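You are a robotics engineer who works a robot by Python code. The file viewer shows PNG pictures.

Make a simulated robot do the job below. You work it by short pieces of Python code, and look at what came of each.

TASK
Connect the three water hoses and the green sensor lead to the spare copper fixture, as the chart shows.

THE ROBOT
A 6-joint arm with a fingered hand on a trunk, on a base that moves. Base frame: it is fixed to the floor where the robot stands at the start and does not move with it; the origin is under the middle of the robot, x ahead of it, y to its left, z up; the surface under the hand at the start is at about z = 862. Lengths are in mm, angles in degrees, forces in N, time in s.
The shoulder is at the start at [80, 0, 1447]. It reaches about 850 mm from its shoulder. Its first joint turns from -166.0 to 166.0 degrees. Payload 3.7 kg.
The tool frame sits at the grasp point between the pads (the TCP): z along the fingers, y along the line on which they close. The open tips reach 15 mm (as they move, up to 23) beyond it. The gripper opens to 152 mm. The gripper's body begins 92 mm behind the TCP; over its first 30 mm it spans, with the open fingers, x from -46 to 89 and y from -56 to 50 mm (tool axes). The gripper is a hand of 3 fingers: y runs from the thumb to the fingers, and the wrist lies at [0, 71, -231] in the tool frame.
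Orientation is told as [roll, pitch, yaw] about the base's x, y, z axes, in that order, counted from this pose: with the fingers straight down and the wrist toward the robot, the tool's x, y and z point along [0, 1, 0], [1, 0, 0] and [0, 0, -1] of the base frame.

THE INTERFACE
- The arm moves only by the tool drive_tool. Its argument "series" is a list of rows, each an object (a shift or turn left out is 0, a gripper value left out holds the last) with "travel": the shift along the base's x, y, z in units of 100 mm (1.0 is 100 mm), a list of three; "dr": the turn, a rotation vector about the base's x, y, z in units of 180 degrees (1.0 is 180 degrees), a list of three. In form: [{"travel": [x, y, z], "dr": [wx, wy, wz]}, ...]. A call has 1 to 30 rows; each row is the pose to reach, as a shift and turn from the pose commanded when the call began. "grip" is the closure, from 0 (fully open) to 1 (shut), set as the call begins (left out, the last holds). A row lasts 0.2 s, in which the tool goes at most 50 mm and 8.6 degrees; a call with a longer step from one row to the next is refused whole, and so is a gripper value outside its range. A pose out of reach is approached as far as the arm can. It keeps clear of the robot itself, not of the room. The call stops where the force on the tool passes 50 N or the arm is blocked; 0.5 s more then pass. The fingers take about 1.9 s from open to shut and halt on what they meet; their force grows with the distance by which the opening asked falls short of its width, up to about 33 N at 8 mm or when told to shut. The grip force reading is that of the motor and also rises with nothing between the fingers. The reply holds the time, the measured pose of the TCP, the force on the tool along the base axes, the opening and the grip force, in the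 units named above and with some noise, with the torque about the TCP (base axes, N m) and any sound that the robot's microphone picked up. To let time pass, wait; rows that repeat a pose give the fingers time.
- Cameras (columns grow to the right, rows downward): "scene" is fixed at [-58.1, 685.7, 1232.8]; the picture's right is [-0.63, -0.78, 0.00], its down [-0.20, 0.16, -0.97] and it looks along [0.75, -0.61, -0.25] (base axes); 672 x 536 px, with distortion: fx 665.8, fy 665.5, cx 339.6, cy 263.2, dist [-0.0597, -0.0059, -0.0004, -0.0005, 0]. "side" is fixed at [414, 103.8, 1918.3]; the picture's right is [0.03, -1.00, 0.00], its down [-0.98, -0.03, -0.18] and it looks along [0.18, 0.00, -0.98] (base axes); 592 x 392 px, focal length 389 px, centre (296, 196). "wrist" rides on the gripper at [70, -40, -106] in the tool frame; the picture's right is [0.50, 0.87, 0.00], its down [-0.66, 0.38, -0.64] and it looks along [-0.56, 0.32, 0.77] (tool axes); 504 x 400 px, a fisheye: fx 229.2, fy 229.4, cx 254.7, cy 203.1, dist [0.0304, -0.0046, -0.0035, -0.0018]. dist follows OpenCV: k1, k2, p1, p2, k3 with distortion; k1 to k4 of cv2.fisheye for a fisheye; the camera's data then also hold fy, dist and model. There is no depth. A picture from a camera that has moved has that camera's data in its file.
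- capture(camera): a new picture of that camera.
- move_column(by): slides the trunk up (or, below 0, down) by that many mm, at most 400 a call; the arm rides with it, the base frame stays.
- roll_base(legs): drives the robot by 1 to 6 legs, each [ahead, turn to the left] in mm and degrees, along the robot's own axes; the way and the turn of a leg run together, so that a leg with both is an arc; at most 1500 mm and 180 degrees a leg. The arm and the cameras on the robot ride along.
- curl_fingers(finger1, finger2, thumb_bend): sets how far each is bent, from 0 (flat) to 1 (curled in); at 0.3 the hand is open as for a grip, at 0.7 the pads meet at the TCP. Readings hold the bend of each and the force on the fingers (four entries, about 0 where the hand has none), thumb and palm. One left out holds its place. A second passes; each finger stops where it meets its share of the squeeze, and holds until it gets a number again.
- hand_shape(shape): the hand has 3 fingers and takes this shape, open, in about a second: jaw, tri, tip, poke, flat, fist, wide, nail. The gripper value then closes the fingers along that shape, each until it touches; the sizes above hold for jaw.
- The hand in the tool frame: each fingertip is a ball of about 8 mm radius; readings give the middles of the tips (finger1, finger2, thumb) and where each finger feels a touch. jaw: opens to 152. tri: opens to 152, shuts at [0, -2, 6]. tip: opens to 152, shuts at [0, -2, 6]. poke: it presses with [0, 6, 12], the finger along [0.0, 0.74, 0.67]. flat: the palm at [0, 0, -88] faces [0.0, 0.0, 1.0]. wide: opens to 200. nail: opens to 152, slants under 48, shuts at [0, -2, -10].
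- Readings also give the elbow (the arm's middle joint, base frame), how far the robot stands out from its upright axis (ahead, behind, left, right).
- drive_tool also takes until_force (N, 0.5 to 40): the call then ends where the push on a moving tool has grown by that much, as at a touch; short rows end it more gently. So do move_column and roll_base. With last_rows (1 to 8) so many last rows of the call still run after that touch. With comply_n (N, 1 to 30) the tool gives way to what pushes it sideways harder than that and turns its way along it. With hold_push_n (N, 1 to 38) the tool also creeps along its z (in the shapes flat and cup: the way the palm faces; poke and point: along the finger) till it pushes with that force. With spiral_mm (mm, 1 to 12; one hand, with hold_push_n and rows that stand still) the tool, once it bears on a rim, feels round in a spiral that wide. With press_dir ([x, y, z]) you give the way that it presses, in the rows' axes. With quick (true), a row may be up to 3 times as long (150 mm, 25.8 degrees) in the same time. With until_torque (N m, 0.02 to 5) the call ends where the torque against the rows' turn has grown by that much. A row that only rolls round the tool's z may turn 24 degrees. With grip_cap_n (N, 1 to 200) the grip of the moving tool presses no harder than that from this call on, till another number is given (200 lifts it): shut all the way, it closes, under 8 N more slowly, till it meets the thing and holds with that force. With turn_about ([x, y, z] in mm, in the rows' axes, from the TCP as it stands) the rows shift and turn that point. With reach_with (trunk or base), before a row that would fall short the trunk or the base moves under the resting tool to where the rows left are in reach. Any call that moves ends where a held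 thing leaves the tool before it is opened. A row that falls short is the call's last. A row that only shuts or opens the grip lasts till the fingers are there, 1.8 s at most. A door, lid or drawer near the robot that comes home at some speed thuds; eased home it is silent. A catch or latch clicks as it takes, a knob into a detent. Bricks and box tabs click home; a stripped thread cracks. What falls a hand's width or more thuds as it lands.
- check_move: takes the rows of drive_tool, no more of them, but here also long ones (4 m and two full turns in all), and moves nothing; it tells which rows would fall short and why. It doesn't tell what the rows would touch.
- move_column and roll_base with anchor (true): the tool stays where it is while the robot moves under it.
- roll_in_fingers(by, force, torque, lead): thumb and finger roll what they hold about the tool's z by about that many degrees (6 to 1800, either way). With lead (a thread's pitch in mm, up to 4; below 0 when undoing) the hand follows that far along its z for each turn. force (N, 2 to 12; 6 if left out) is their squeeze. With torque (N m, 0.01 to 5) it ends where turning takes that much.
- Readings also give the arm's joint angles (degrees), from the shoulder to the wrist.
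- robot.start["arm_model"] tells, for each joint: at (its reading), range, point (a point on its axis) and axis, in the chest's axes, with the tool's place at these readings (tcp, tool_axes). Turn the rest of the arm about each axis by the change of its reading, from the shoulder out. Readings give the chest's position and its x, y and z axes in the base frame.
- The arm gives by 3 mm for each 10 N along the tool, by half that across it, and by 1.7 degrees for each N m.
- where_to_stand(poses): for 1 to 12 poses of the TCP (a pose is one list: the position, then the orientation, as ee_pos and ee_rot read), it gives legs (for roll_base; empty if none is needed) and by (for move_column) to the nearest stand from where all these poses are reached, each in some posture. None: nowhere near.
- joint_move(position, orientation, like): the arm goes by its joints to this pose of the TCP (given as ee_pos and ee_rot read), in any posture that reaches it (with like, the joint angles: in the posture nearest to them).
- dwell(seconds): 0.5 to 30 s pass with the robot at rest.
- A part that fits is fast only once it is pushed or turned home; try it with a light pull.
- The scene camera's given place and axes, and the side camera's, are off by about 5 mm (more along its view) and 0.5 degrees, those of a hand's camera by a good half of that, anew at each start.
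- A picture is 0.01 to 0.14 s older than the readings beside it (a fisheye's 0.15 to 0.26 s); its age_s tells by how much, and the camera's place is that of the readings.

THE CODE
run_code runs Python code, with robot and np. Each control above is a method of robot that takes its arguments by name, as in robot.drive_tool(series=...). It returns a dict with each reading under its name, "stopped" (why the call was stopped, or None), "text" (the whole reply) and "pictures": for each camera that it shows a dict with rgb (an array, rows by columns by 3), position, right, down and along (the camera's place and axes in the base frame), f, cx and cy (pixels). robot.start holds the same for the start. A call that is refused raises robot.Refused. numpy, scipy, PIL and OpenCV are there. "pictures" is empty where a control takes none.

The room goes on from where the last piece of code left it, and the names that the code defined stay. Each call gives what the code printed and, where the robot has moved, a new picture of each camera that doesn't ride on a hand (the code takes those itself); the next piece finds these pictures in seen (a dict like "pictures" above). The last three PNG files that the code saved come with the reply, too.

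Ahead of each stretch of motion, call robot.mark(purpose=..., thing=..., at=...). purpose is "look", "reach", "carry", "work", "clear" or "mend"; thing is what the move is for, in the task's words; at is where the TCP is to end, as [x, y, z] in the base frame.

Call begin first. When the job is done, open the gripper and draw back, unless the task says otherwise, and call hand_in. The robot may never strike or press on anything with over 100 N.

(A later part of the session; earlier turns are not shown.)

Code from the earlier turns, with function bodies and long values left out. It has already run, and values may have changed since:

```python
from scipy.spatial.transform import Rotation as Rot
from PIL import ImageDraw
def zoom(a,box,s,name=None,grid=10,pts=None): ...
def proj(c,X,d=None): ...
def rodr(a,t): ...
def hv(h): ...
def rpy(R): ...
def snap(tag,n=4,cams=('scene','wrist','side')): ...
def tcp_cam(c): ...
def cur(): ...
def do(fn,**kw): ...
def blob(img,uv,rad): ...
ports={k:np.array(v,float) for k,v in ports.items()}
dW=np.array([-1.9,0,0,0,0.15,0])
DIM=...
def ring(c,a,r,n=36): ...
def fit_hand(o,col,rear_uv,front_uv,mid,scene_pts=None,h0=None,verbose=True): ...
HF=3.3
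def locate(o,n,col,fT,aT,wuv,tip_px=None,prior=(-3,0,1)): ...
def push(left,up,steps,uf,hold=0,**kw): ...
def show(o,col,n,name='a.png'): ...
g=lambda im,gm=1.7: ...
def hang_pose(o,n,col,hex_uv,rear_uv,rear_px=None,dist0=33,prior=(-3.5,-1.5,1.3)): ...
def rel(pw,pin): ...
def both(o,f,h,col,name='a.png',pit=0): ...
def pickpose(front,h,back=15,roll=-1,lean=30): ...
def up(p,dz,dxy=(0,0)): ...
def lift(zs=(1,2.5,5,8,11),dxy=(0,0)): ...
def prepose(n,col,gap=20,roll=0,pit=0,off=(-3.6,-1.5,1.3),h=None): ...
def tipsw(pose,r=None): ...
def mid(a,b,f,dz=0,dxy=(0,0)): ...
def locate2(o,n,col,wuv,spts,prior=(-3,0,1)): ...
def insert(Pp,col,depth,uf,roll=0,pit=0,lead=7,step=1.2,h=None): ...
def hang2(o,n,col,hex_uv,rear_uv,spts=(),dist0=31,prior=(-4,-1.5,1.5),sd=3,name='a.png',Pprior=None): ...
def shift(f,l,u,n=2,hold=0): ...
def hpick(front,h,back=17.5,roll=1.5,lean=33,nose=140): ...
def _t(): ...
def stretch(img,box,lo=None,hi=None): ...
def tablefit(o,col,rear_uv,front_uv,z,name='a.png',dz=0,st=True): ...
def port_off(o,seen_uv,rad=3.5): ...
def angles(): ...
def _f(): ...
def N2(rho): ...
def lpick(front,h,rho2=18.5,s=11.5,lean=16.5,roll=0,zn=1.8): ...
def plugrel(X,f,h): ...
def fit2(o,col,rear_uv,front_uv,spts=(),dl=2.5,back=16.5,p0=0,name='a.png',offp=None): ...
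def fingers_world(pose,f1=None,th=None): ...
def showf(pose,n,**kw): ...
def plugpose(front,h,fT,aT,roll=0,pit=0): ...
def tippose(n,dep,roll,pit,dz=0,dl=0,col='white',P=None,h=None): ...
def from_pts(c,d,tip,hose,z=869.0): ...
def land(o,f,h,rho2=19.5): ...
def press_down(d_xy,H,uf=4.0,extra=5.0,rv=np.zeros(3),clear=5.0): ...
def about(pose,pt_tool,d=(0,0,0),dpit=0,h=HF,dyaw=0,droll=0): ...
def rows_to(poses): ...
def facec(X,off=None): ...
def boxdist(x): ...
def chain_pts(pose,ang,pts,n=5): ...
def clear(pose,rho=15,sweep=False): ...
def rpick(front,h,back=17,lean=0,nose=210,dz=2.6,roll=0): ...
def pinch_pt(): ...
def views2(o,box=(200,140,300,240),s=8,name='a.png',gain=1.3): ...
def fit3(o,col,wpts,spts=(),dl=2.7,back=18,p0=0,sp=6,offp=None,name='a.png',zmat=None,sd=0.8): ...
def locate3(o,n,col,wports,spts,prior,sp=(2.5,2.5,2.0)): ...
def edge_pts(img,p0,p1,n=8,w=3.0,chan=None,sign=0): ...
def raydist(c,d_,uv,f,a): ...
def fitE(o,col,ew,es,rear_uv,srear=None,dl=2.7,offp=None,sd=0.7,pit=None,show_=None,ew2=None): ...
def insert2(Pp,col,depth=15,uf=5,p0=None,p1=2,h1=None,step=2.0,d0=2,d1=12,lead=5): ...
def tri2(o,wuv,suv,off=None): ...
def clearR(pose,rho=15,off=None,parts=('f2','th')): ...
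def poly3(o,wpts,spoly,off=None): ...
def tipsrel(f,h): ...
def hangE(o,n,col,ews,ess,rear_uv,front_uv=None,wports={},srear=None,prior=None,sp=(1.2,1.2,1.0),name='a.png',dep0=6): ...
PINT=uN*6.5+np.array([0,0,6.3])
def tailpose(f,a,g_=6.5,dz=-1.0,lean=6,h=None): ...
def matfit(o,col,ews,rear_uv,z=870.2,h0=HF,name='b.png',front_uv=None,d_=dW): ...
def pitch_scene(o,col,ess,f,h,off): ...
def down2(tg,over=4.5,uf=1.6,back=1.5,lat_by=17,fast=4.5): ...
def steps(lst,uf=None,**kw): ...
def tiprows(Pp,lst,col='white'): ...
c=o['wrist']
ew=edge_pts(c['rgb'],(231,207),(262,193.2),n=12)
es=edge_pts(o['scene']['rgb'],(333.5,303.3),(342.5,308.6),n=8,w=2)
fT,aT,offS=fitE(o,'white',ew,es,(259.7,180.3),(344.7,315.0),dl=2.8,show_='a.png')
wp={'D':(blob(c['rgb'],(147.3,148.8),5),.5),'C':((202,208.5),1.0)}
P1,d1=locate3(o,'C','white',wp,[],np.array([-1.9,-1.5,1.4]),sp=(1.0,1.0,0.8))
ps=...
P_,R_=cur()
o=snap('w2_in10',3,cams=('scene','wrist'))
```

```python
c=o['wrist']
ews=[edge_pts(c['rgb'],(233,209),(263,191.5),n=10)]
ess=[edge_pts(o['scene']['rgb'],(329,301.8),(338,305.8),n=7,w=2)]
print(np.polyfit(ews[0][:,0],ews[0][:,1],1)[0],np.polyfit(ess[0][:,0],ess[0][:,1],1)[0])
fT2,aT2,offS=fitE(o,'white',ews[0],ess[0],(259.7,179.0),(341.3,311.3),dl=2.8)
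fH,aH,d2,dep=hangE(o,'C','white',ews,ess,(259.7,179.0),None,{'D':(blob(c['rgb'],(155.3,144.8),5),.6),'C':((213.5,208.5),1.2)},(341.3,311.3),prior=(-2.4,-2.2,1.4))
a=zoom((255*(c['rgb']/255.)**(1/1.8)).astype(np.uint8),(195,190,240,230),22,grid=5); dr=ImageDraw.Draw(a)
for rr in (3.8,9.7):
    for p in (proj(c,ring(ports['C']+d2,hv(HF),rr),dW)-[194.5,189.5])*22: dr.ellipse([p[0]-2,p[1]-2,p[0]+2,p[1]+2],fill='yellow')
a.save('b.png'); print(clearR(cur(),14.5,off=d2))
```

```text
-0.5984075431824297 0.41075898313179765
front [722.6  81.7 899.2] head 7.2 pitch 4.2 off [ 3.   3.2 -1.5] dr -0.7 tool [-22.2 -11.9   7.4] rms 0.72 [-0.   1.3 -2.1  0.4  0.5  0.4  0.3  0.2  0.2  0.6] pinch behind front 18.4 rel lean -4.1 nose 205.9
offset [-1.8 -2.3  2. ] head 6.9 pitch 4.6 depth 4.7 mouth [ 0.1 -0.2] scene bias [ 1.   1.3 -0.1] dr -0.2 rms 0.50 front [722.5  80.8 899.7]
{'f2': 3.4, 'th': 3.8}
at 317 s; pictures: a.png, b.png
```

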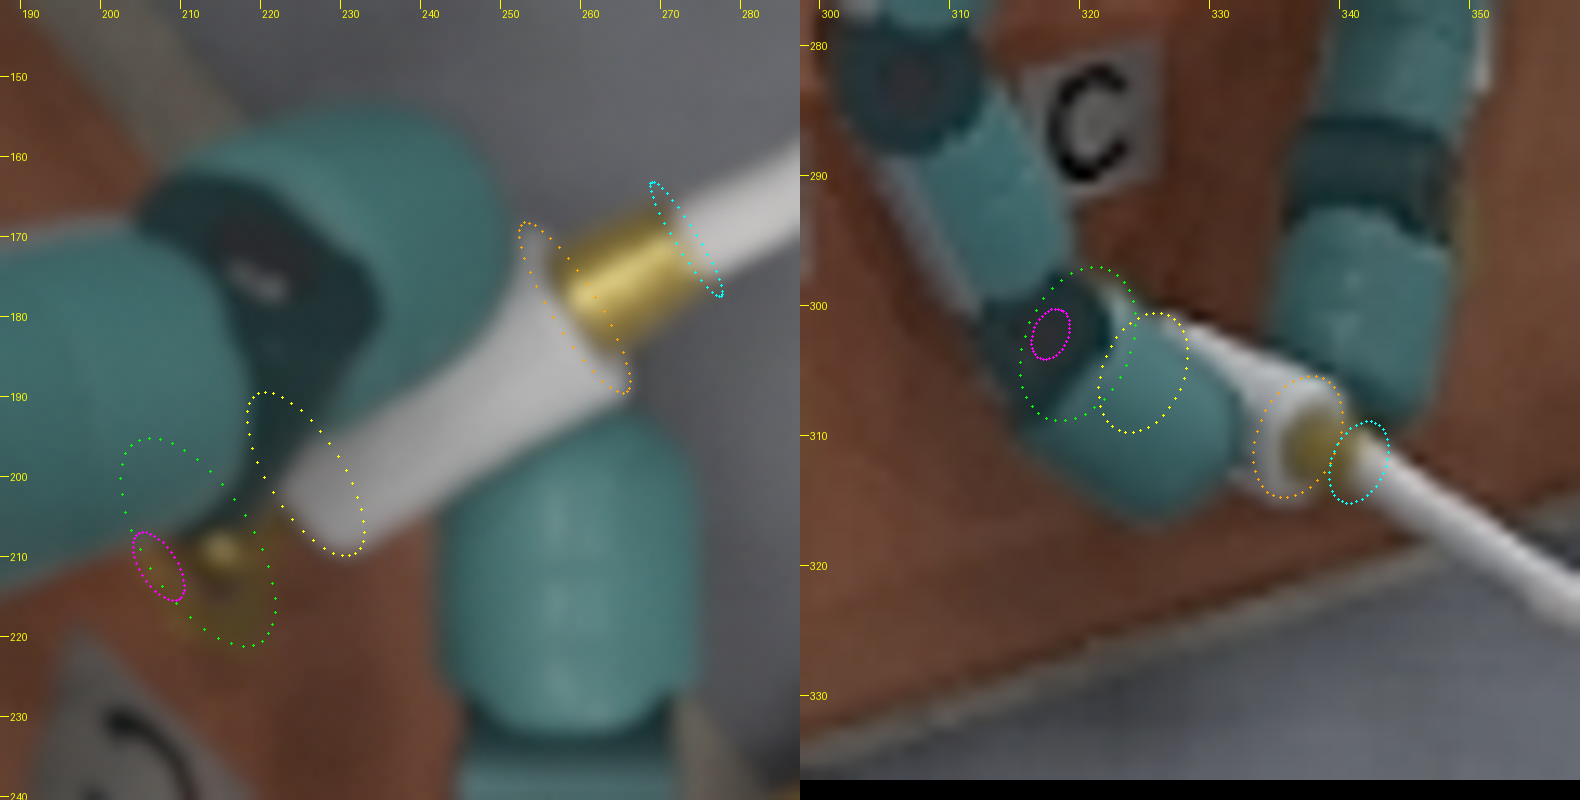

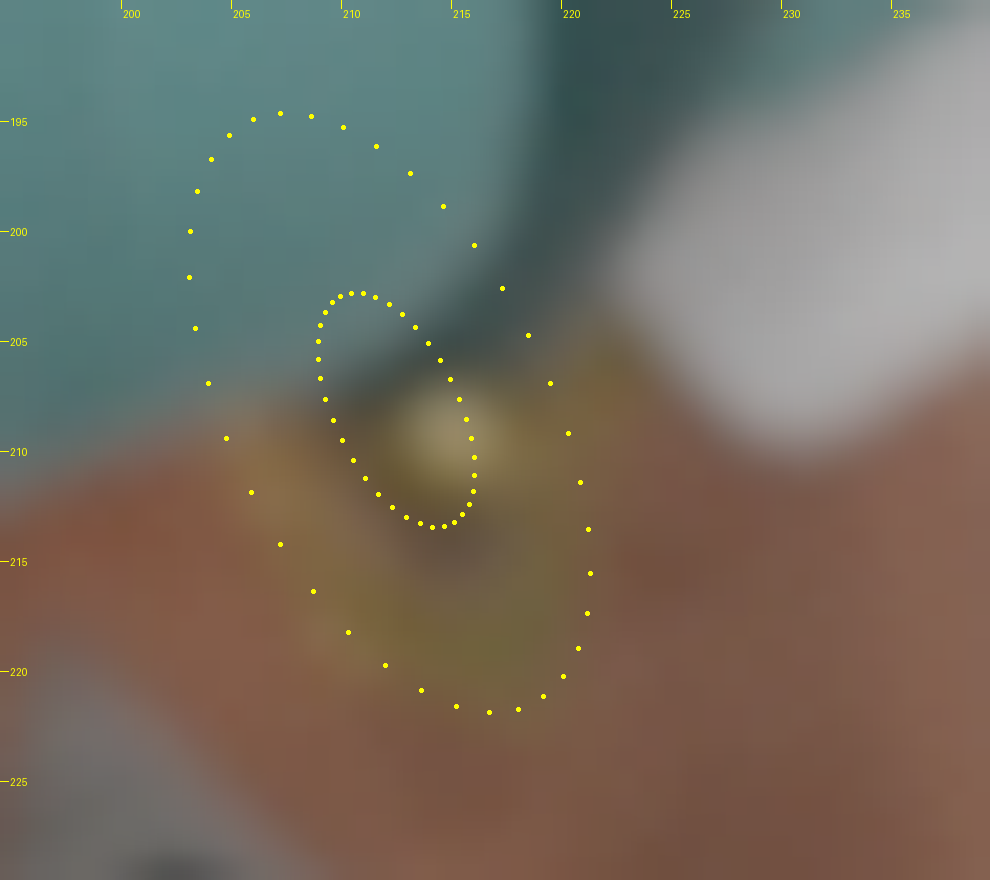

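```python
robot.mark(purpose='work',thing='white hose plug into port C',at=(cur()[0]+hv(HF)*2.6+[0,2,1]).round(0).tolist())
r=steps([(-0.3,1.0,0.3),(-0.2,1.9,0.6),(0.5,2.2,0.9),(1.3,2.2,1.0),(2.0,2.2,1.0)],uf=3)
o=snap('w2_in11',3,cams=('scene','wrist'))
views2(o,box=(135,125,300,265),s=6)
```

```text
stopped: None | time=318.0 ee_pos=[698.3, 82.0, 908.4] ee_rot=[0.1, 0.4, 122.5] contact_force=[-1.6, -0.2, -1.9] moment=[-0.05, 0.05, 0.03] bend=[0.0, 0.66, 0.66] finger forces=[0.1, 8.4, 0.1, 0.1, 8.3, 0.1] fingertips=[[99.3, 56.9, -13.4], [-12.5, 8.1, 5.1], [-0.1, -13.2, 5.0]] joint angles=[19.6, 16.3, 0.0, 76.7, -38.8, -81.2, -105.8] robot x, y, heading=[216.9, 0.7, 34.7] chest position=[213.5, 0.4, 1476.7]
  >> touch: [-, [-10.6, 3.2, 7.2], [-3.1, -8.9, 7.2]]
  >> joints allow a turn about the tool's z of: [290.0, -50.0]
  tcp [697.2  81.3 907.6] [  0.1   0.2 122.9]
at 318 s; pictures: scene, side, a.png
```

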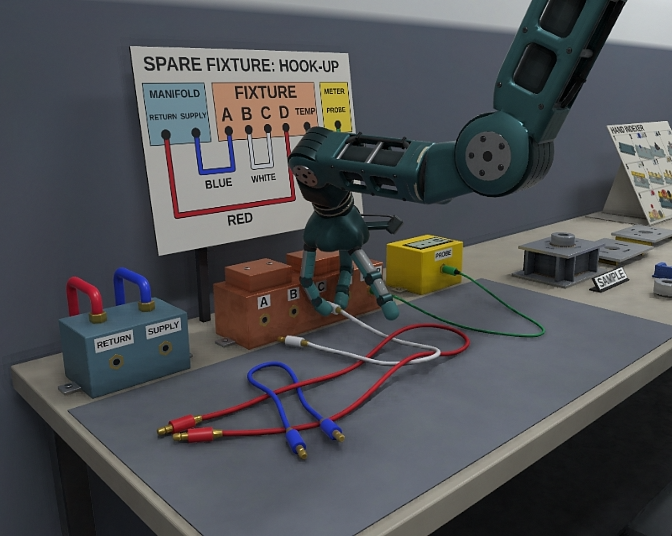

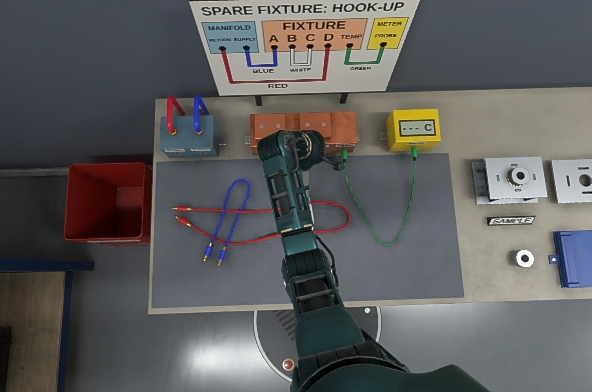

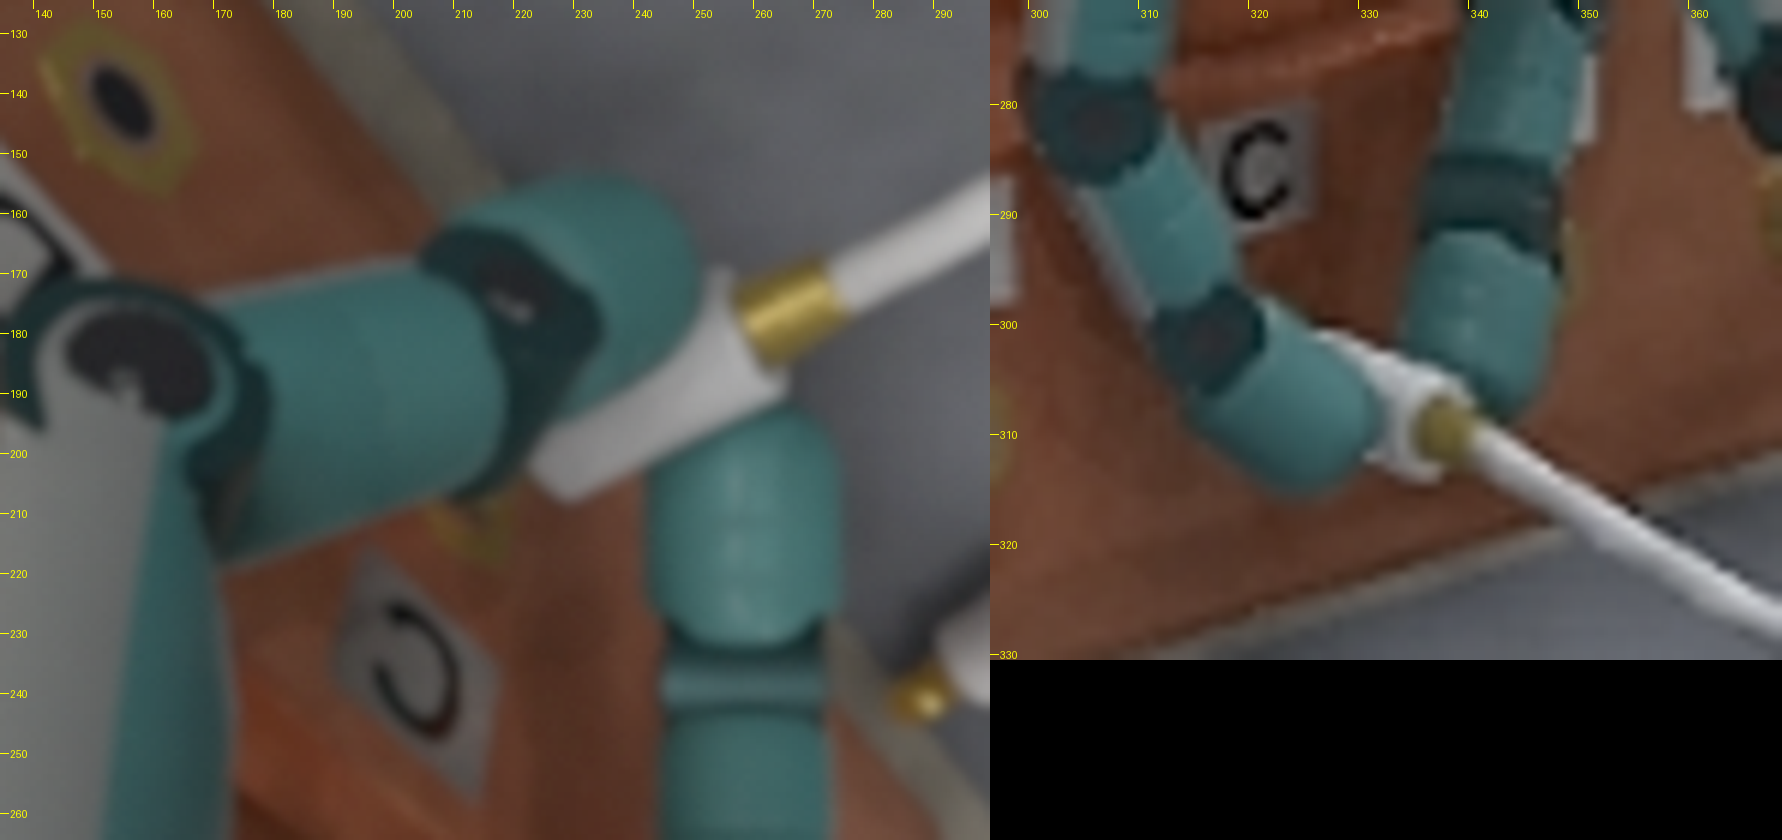

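```python
c=o['wrist']
ews=[edge_pts(c['rgb'],(232,207.5),(263,192.3),n=10)]
ess=[edge_pts(o['scene']['rgb'],(329,301.2),(337.5,304.6),n=7,w=2)]
print(np.polyfit(ews[0][:,0],ews[0][:,1],1)[0],np.polyfit(ess[0][:,0],ess[0][:,1],1)[0])
fH,aH,d2,dep=hangE(o,'C','white',ews,ess,(259.6,179.6),None,{'D':(blob(c['rgb'],(154.8,141.7),5),.6),'C':((213.0,205.7),1.2)},(340.8,310.3),prior=(-2.2,-2.2,1.6))
print(clearR(cur(),14.5,off=d2))
```

```text
-0.5110186496619585 0.4008077598691284
offset [-2.2 -2.3  1.9] head 4.0 pitch 2.1 depth 5.2 mouth [-0.1 -0.2] scene bias [0.5 0.6 0. ] dr -0.2 rms 0.39 front [722.5  81.3 900.1]
{'f2': 3.3, 'th': 3.8}
at 318 s; pictures: a.png
```

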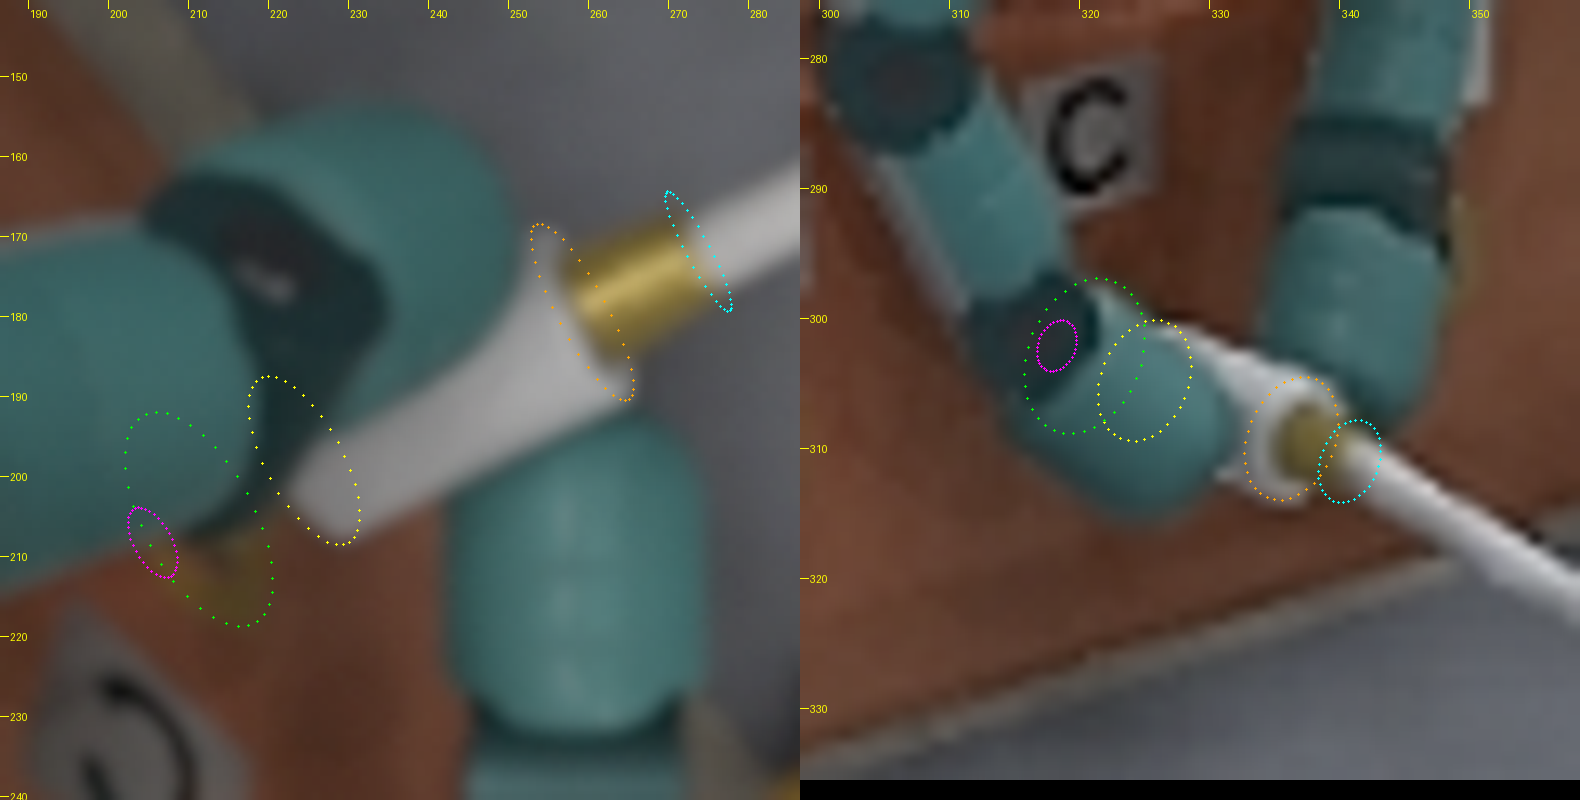

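```python
r=steps([(0.9,0.1,0.1),(1.8,0.2,0.2),(2.6,0.2,0.2),(3.3,0.2,0.2),(3.3,0.2,0.2)],uf=3.5)
o=snap('w2_in12',3,cams=('scene','wrist'))
views2(o,box=(135,125,300,265),s=6)
```

```text
stopped: None | time=319.3 ee_pos=[701.5, 82.3, 908.7] ee_rot=[0.2, 0.4, 122.5] contact_force=[-3.7, -0.1, -1.5] moment=[0.01, 0.03, 0.02] bend=[0.0, 0.66, 0.66] finger forces=[0.0, 8.7, 0.0, 0.0, 8.5, 0.0] fingertips=[[99.3, 56.9, -13.4], [-12.5, 8.1, 5.1], [-0.1, -13.2, 5.0]] joint angles=[19.7, 17.1, 0.0, 75.5, -38.8, -80.8, -105.7] robot x, y, heading=[216.8, 0.7, 34.7] chest position=[213.2, 0.5, 1476.7]
  >> touch: [-, [-11.3, 2.5, 6.3], [-3.1, -8.8, 7.1]]
  >> joints allow a turn about the tool's z of: [290.0, -50.0]
  tcp [700.5  81.4 908.4] [  0.3   0.1 123. ]
at 319 s; pictures: scene, side, a.png
```

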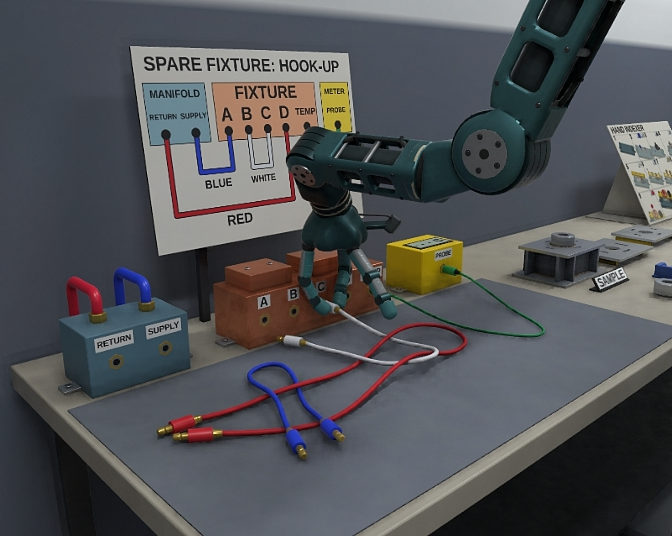

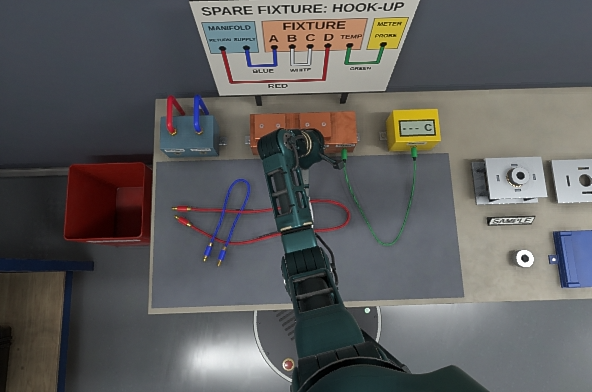

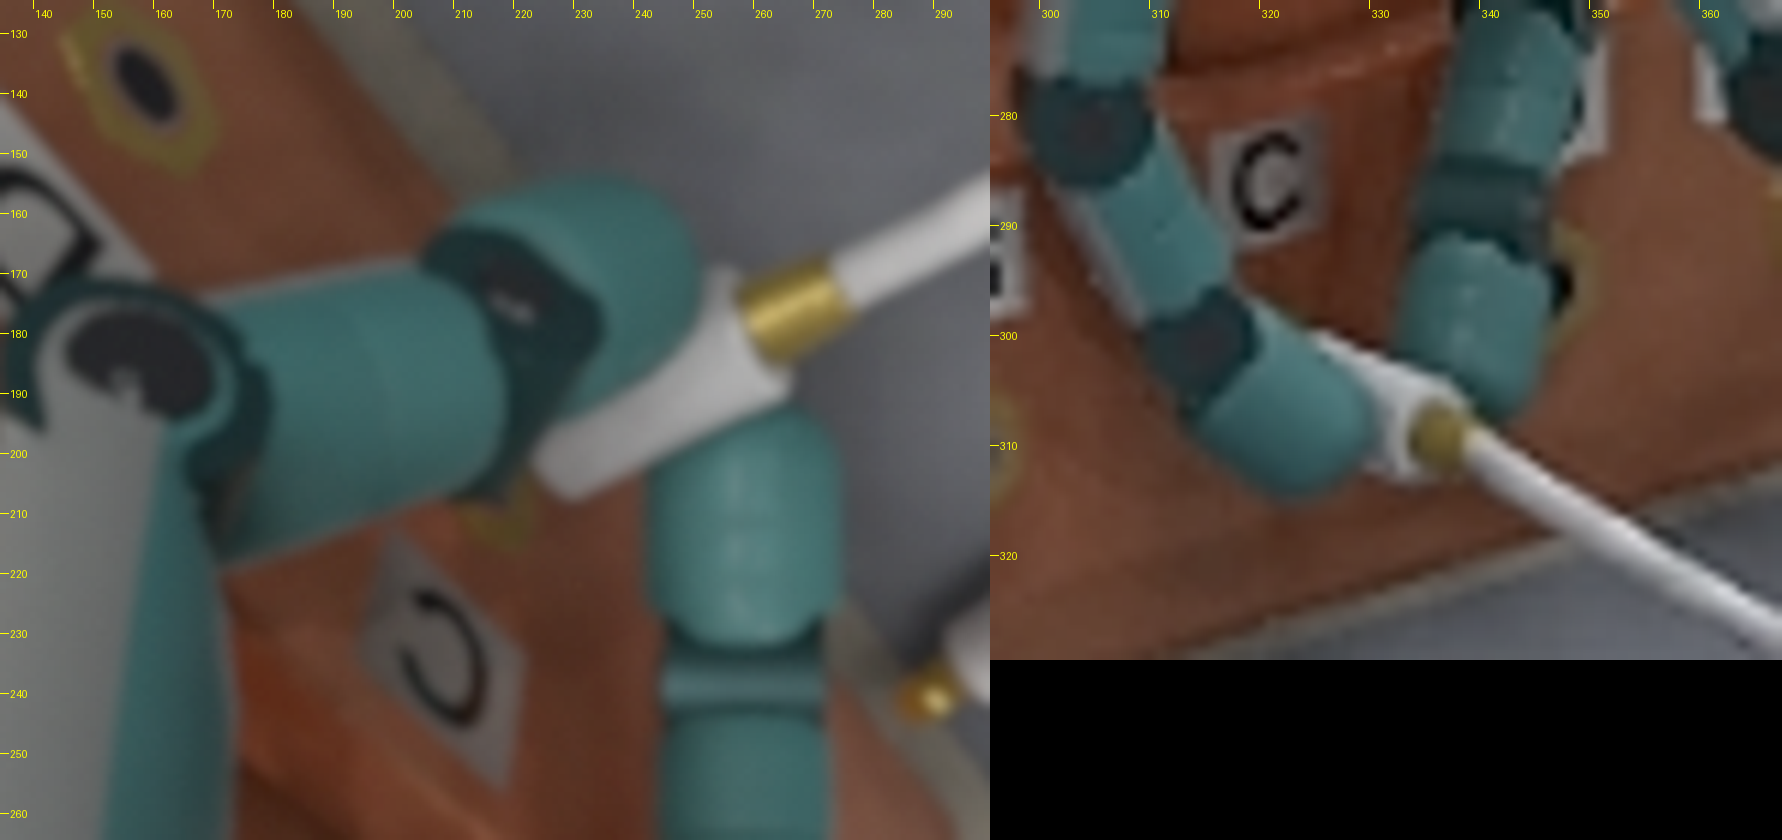

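```python
robot.mark(purpose='reach',thing='white hose plug (its ferrule)',at=[686,81,904])
r=steps([(-0.7,0,-0.3,1.8),(-1.2,0,-0.6,3.5)])
r=do('curl_fingers',finger2=0.64,thumb_bend=0.64)
o=snap('w2_hang12',8,cams=('scene','wrist'))
views2(o,box=(135,125,300,265),s=6)
```

```text
stopped: None | time=320.1 ee_pos=[702.2, 83.3, 906.7] ee_rot=[-2.8, 2.2, 122.6] contact_force=[-2.1, 0.3, -1.3] moment=[0.0, 0.04, 0.01] bend=[0.0, 0.66, 0.66] finger forces=[0.0, 7.7, 0.0, 0.0, 8.3, 0.0] fingertips=[[99.3, 56.9, -13.4], [-12.5, 8.1, 5.1], [-0.1, -13.2, 5.0]] joint angles=[19.2, 14.5, 0.0, 78.7, -40.0, -78.8, -103.4] robot x, y, heading=[216.9, 0.7, 34.7] chest position=[214.1, -1.5, 1477.1]
  >> touch: [-, [-9.8, 2.9, 8.0], [-2.8, -8.9, 7.7]]
  >> joints allow a turn about the tool's z of: [90.0, -50.0]
  tcp [701.7  81.6 907.3] [ -2.8   1.9 123. ]
stopped: None | time=321.2 ee_pos=[700.6, 82.9, 908.5] ee_rot=[-2.8, 2.2, 122.6] contact_force=[0.3, 0.6, -0.2] mean force=[-0.11, -0.18, -0.26] moment=[0.0, 0.0, -0.03] bend=[0.0, 0.64, 0.64] finger forces=[0.1, 0.0, 0.0, 0.0, 0.0, 0.0] fingertips=[[99.3, 56.9, -13.4], [-16.2, 8.5, 5.3], [0.1, -20.6, 6.3]] joint angles=[19.2, 14.5, 0.0, 78.9, -40.0, -79.0, -103.6] robot x, y, heading=[216.9, 0.7, 34.7] chest position=[214.3, -1.4, 1477.1]
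  tcp [701.   83.  909.1] [ -2.7   1.9 123. ]
at 321 s; pictures: scene, side, a.png
```

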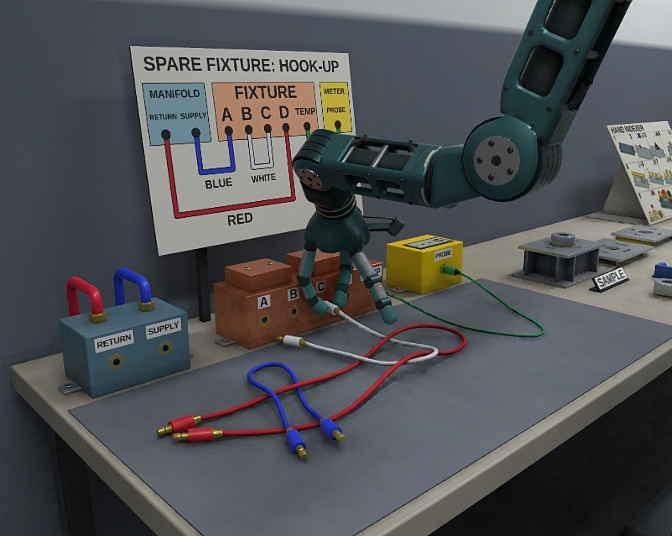

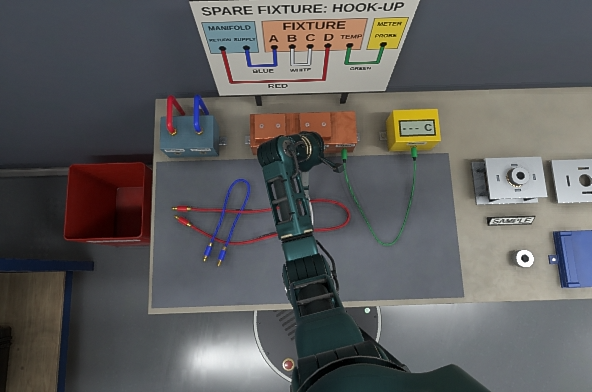

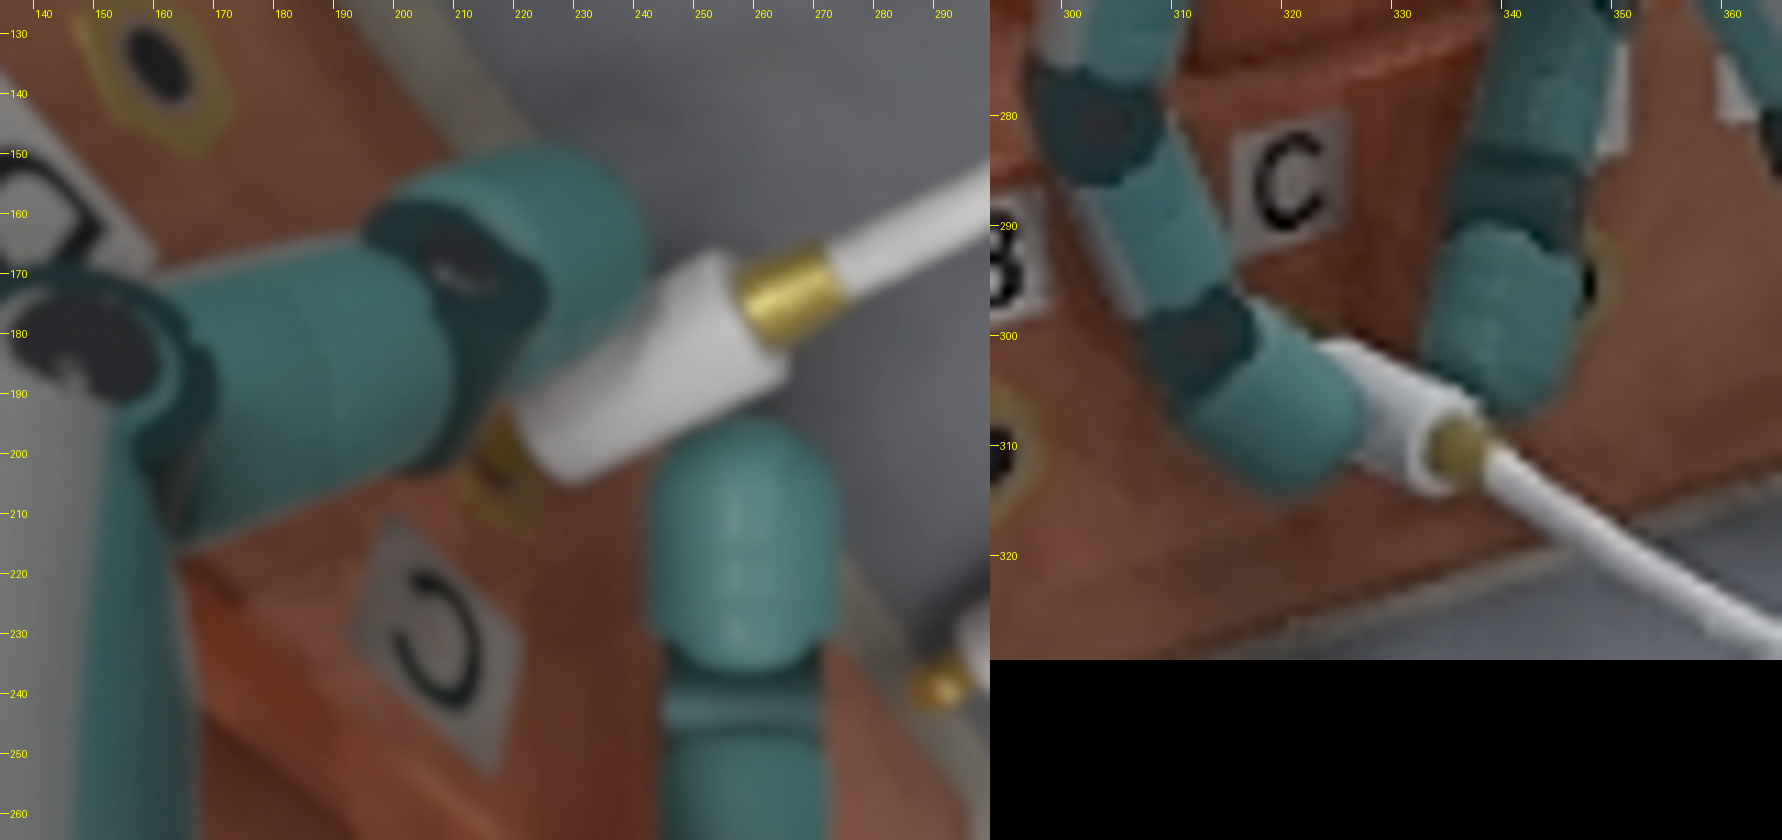

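```python
import inspect, time
o=snap('w2_hang13',4)
views2(o,(190,140,290,230),8)
print(o['r']['text'])
```

```text
time: 321.2
ee_pos: [700.6, 82.9, 908.5]
ee_rot: [-2.8, 2.2, 122.6]
contact_force: [0.3, 0.6, -0.2]
mean force: [-0.11, -0.18, -0.26]
moment: [0.0, 0.0, -0.03]
gripper_width: 112.1
grasp_force: 0.1
shape: fingers
bend: [0.0, 0.64, 0.64]
finger forces: [0.1, 0.0, 0.0, 0.0, 0.0, 0.0]
fingertips: [[99.3, 56.9, -13.4], [-16.2, 8.5, 5.3], [0.1, -20.6, 6.3]]
joint angles: [19.2, 14.5, 0.0, 78.9, -40.0, -79.0, -103.6]
elbow: [393.7, 75.8, 1155.5]
trunk travel left (down, up): [-837.0, 3.0]
robot x, y, heading: [216.9, 0.7, 34.7]
stands out: [508.0, 268.0, 304.0, 304.0]
chest position: [214.3, -1.4, 1477.1]
chest axes: [[0.8253, 0.5647, 0.0], [-0.5647, 0.8253, 0.0], [0.0, 0.0, 1.0]]
at 321 s; pictures: a.png
```

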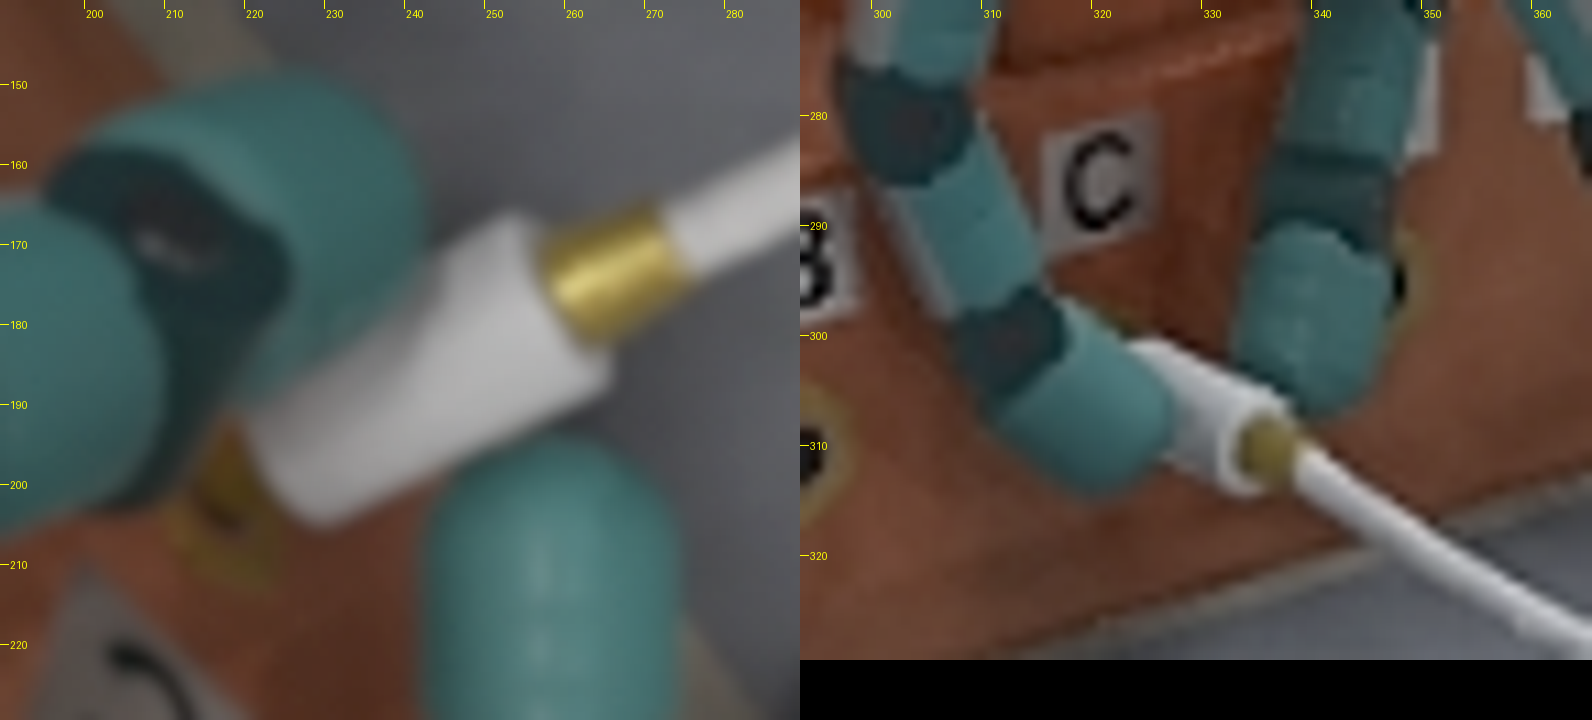

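```python
im=o['wrist']['rgb']; sc=o['scene']['rgb']
e1=edge_pts(im,(233,204.5),(244,199),5,2.5); e1b=edge_pts(im,(256,192),(263,188.7),3,2.0); e2=edge_pts(im,(245,171),(251,167.3),3,2.5)
es=edge_pts(sc,(327,300.9),(332,303),4,1.5)
print(e1.round(1),e1b.round(1),e2.round(1),es.round(1))
print(blob(im,(160.5,135.5),3.5))
fH,aH,dH,dep=hangE(o,'C','white',[e1,e1b,e2],[es],(259.6,177.2),wports={'C':((217,201.5),1.0),'D':(tuple(blob(im,(160.5,135.5),3.5)),0.6)},srear=(338.7,310.7),dep0=9)
for ln in (3,6,9):
    tp_=tailpose(fH,aH,6.5,-0.7,ln); print(ln,tp_[0].round(1),rpy(tp_[1]).round(1),clearR(tp_,12),clearR((tp_[0]+hv(HF)*(16-dep+2),tp_[1]),12))
print(cur()[0])
```

```text
[[232.8 204. ]
 [235.5 202.6]
 [238.2 201.1]
 [240.9 199.7]
 [243.6 198.3]] [[256.1 192.3]
 [259.6 190.6]
 [263.1 188.9]] [[245.2 171.3]
 [248.  169.2]
 [251.1 167.5]] [[327.1 300.7]
 [328.7 301.6]
 [330.3 302.4]
 [331.9 303.3]]
[160.1 134.4]
offset [-2.1 -1.8  3.2] head 3.8 pitch 4.3 depth 9.1 mouth [ 0.  -0.1] scene bias [ 0.7  0.9 -0.1] dr -0.1 rms 0.56 front [726.4  82.1 901.3]
3 [687.3  79.5 904.2] [ -2.6   1.5 123.8] {'f2': 16.2, 'th': 15.5} {'f2': 7.3, 'th': 6.6}
6 [687.   79.5 903.8] [ -5.2   3.  123.7] {'f2': 18.6, 'th': 17.9} {'f2': 9.7, 'th': 9.0}
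9 [686.7  79.5 903.4] [ -7.8   4.5 123.5] {'f2': 21.1, 'th': 20.3} {'f2': 12.2, 'th': 11.5}
[701.   83.  909.1]
at 321 s; pictures: a.png
```

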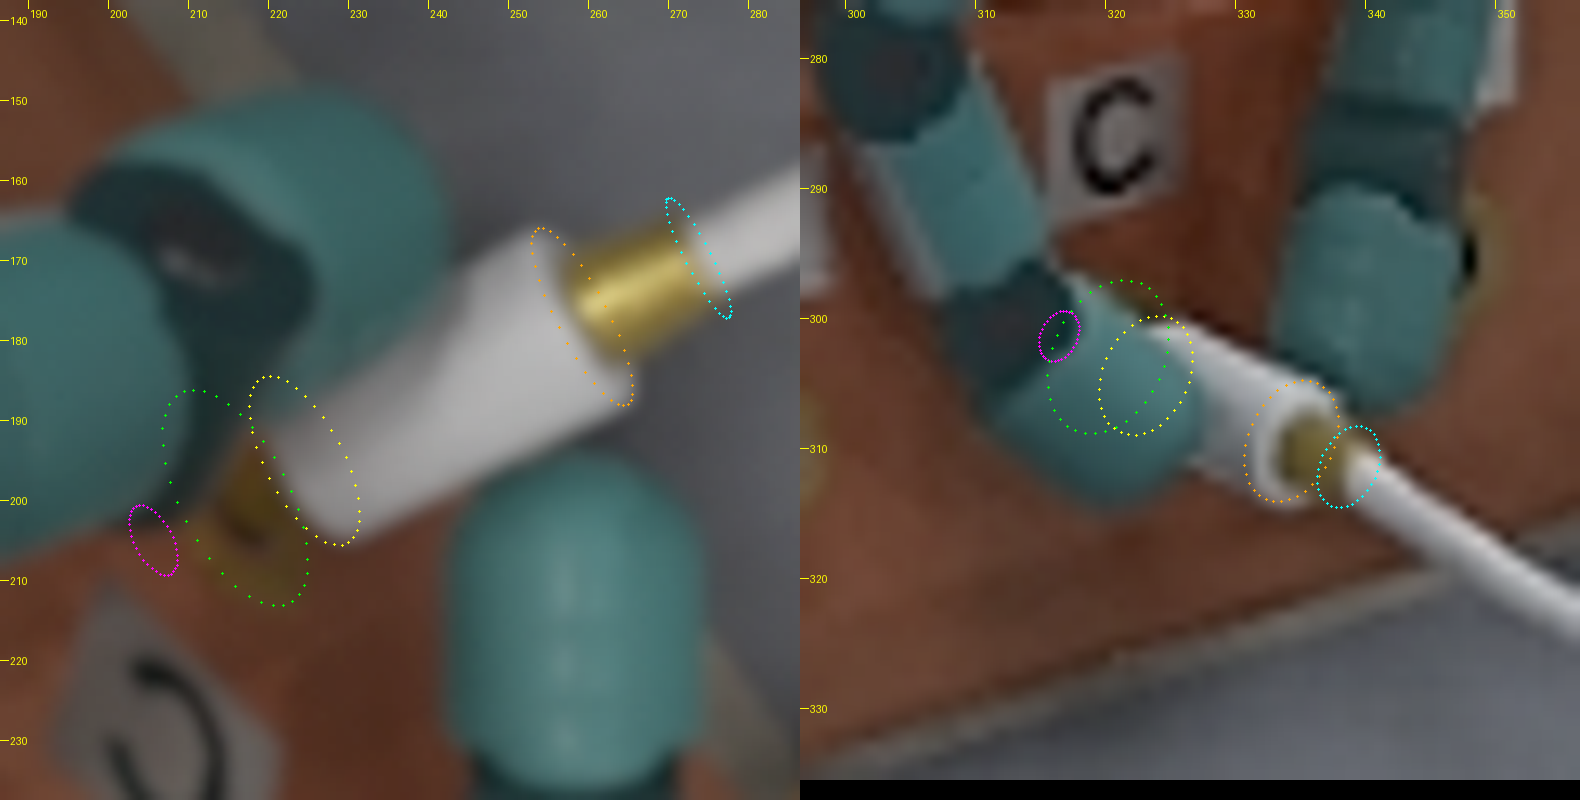

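```python
tg=tailpose(fH,aH,6.6,-0.6,6,h=HF)
print(tg[0].round(1), tipsrel(fH,3.8))
robot.mark(purpose='reach',thing='white hose plug in port C (its tail)',at=tg[0].round(0).tolist())
c0=cur()
m1=(c0[0]+(tg[0]-c0[0])*np.array([0.5,0.35,0.35]),mid(c0,tg,0.5)[1] if False else Rot.from_rotvec(0.5*Rot.from_matrix(tg[1]@c0[1].T).as_rotvec()).as_matrix()@c0[1])
r=do('drive_tool',series=rows_to([m1,tg,tg]))
o=snap('w2_tail',4); views2(o,(190,140,290,230),8)
```

```text
f1 [586.2  76.7 915.8] [-140.3    3.8   14.5]
f2 [710.3  99.  904.3] [-15.   17.9   3. ]
th [712.5  65.7 903.5] [-14.9 -15.5   2.2]
[686.9  79.5 903.9] None
stopped: None | time=322.3 ee_pos=[688.2, 81.2, 901.6] ee_rot=[-5.5, 3.2, 122.4] contact_force=[0.4, -0.4, -0.2] moment=[0.04, 0.03, 0.01] bend=[0.0, 0.64, 0.64] finger forces=[0.0, 0.0, 0.0, 0.1, 0.0, 0.1] fingertips=[[99.3, 56.9, -13.4], [-16.7, 10.3, 5.6], [0.1, -20.6, 6.3]] joint angles=[19.0, 10.0, 0.0, 83.4, -40.5, -77.0, -101.6] robot x, y, heading=[216.9, 0.7, 34.7] chest position=[213.8, 0.4, 1476.6]
  >> joints allow a turn about the tool's z of: [80.0, -50.0]
  tcp [687.2  80.  902.4] [ -5.5   2.9 123. ]
at 322 s; pictures: scene, side, a.png
```

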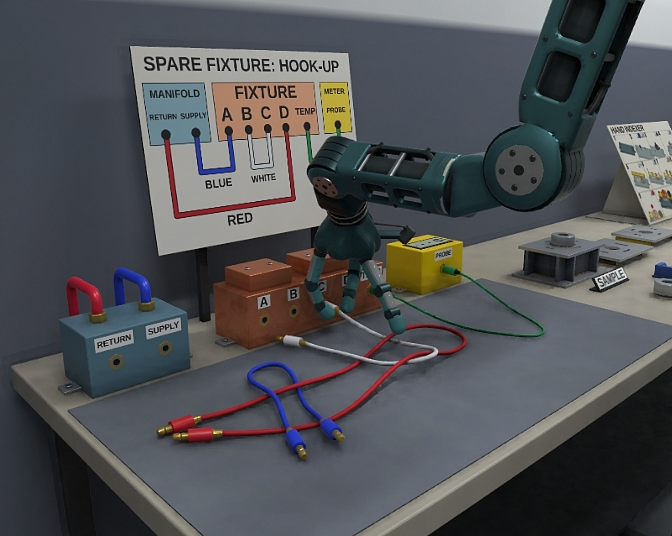

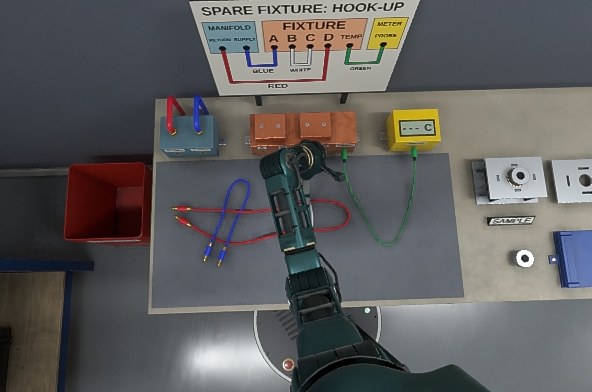

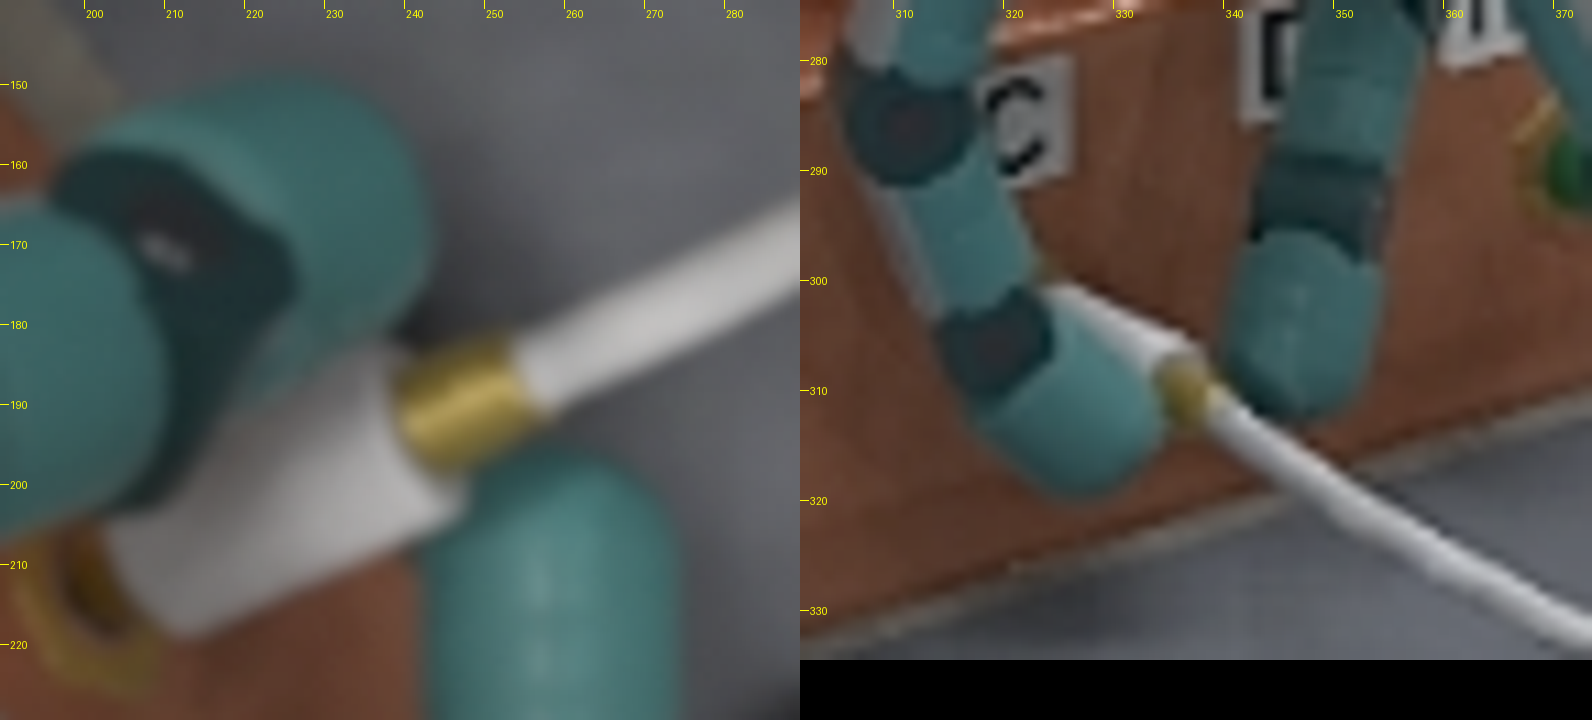

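```python
im=o['wrist']['rgb']; sc=o['scene']['rgb']
e1=edge_pts(im,(216,218.5),(240,208),7,2.5)
es=edge_pts(sc,(327,300.9),(334,304),4,1.5)
print(e1.round(1)); 
Duv=blob(im,tuple(proj(o['wrist'],ports['D']+dH,dW)[0]),3.5); print(proj(o['wrist'],ports['D']+dH,dW),Duv)
fH2,aH2,dH2,dep2=hangE(o,'C','white',[e1],[es],(241.3,193.3),wports={'C':((200.5,214.5),1.0),'D':(tuple(Duv),0.6)},srear=(338.7,310.7),dep0=9)
tipsrel(fH2,HF); print((fH2-aH2*32.5).round(1), (tcp_cam(o['wrist'])[0]+tcp_cam(o['wrist'])[1]@PINT).round(1))
```

```text
[[215.8 218.1]
 [219.9 216.4]
 [223.8 214.5]
 [227.7 212.6]
 [231.7 210.7]
 [235.6 208.9]
 [239.6 207.1]]
[[144.3 153.3]] [146.  154.6]
offset [-1.4 -0.7  2.2] head 4.3 pitch 5.4 depth 8.9 mouth [-0.2 -0.3] scene bias [1.1 1.1 0.3] dr -0.2 rms 0.55 front [726.9  83.  900. ]
f1 [572.2  73.3 903.4] [-155.    -0.8    3.4]
f2 [696.1  97.8 897.9] [-29.9  16.5  -2.1]
th [699.   62.7 897.2] [-29.  -18.7  -2.8]
[694.6  80.6 896.9] [693.9  80.2 897.2]
at 322 s; pictures: a.png
```

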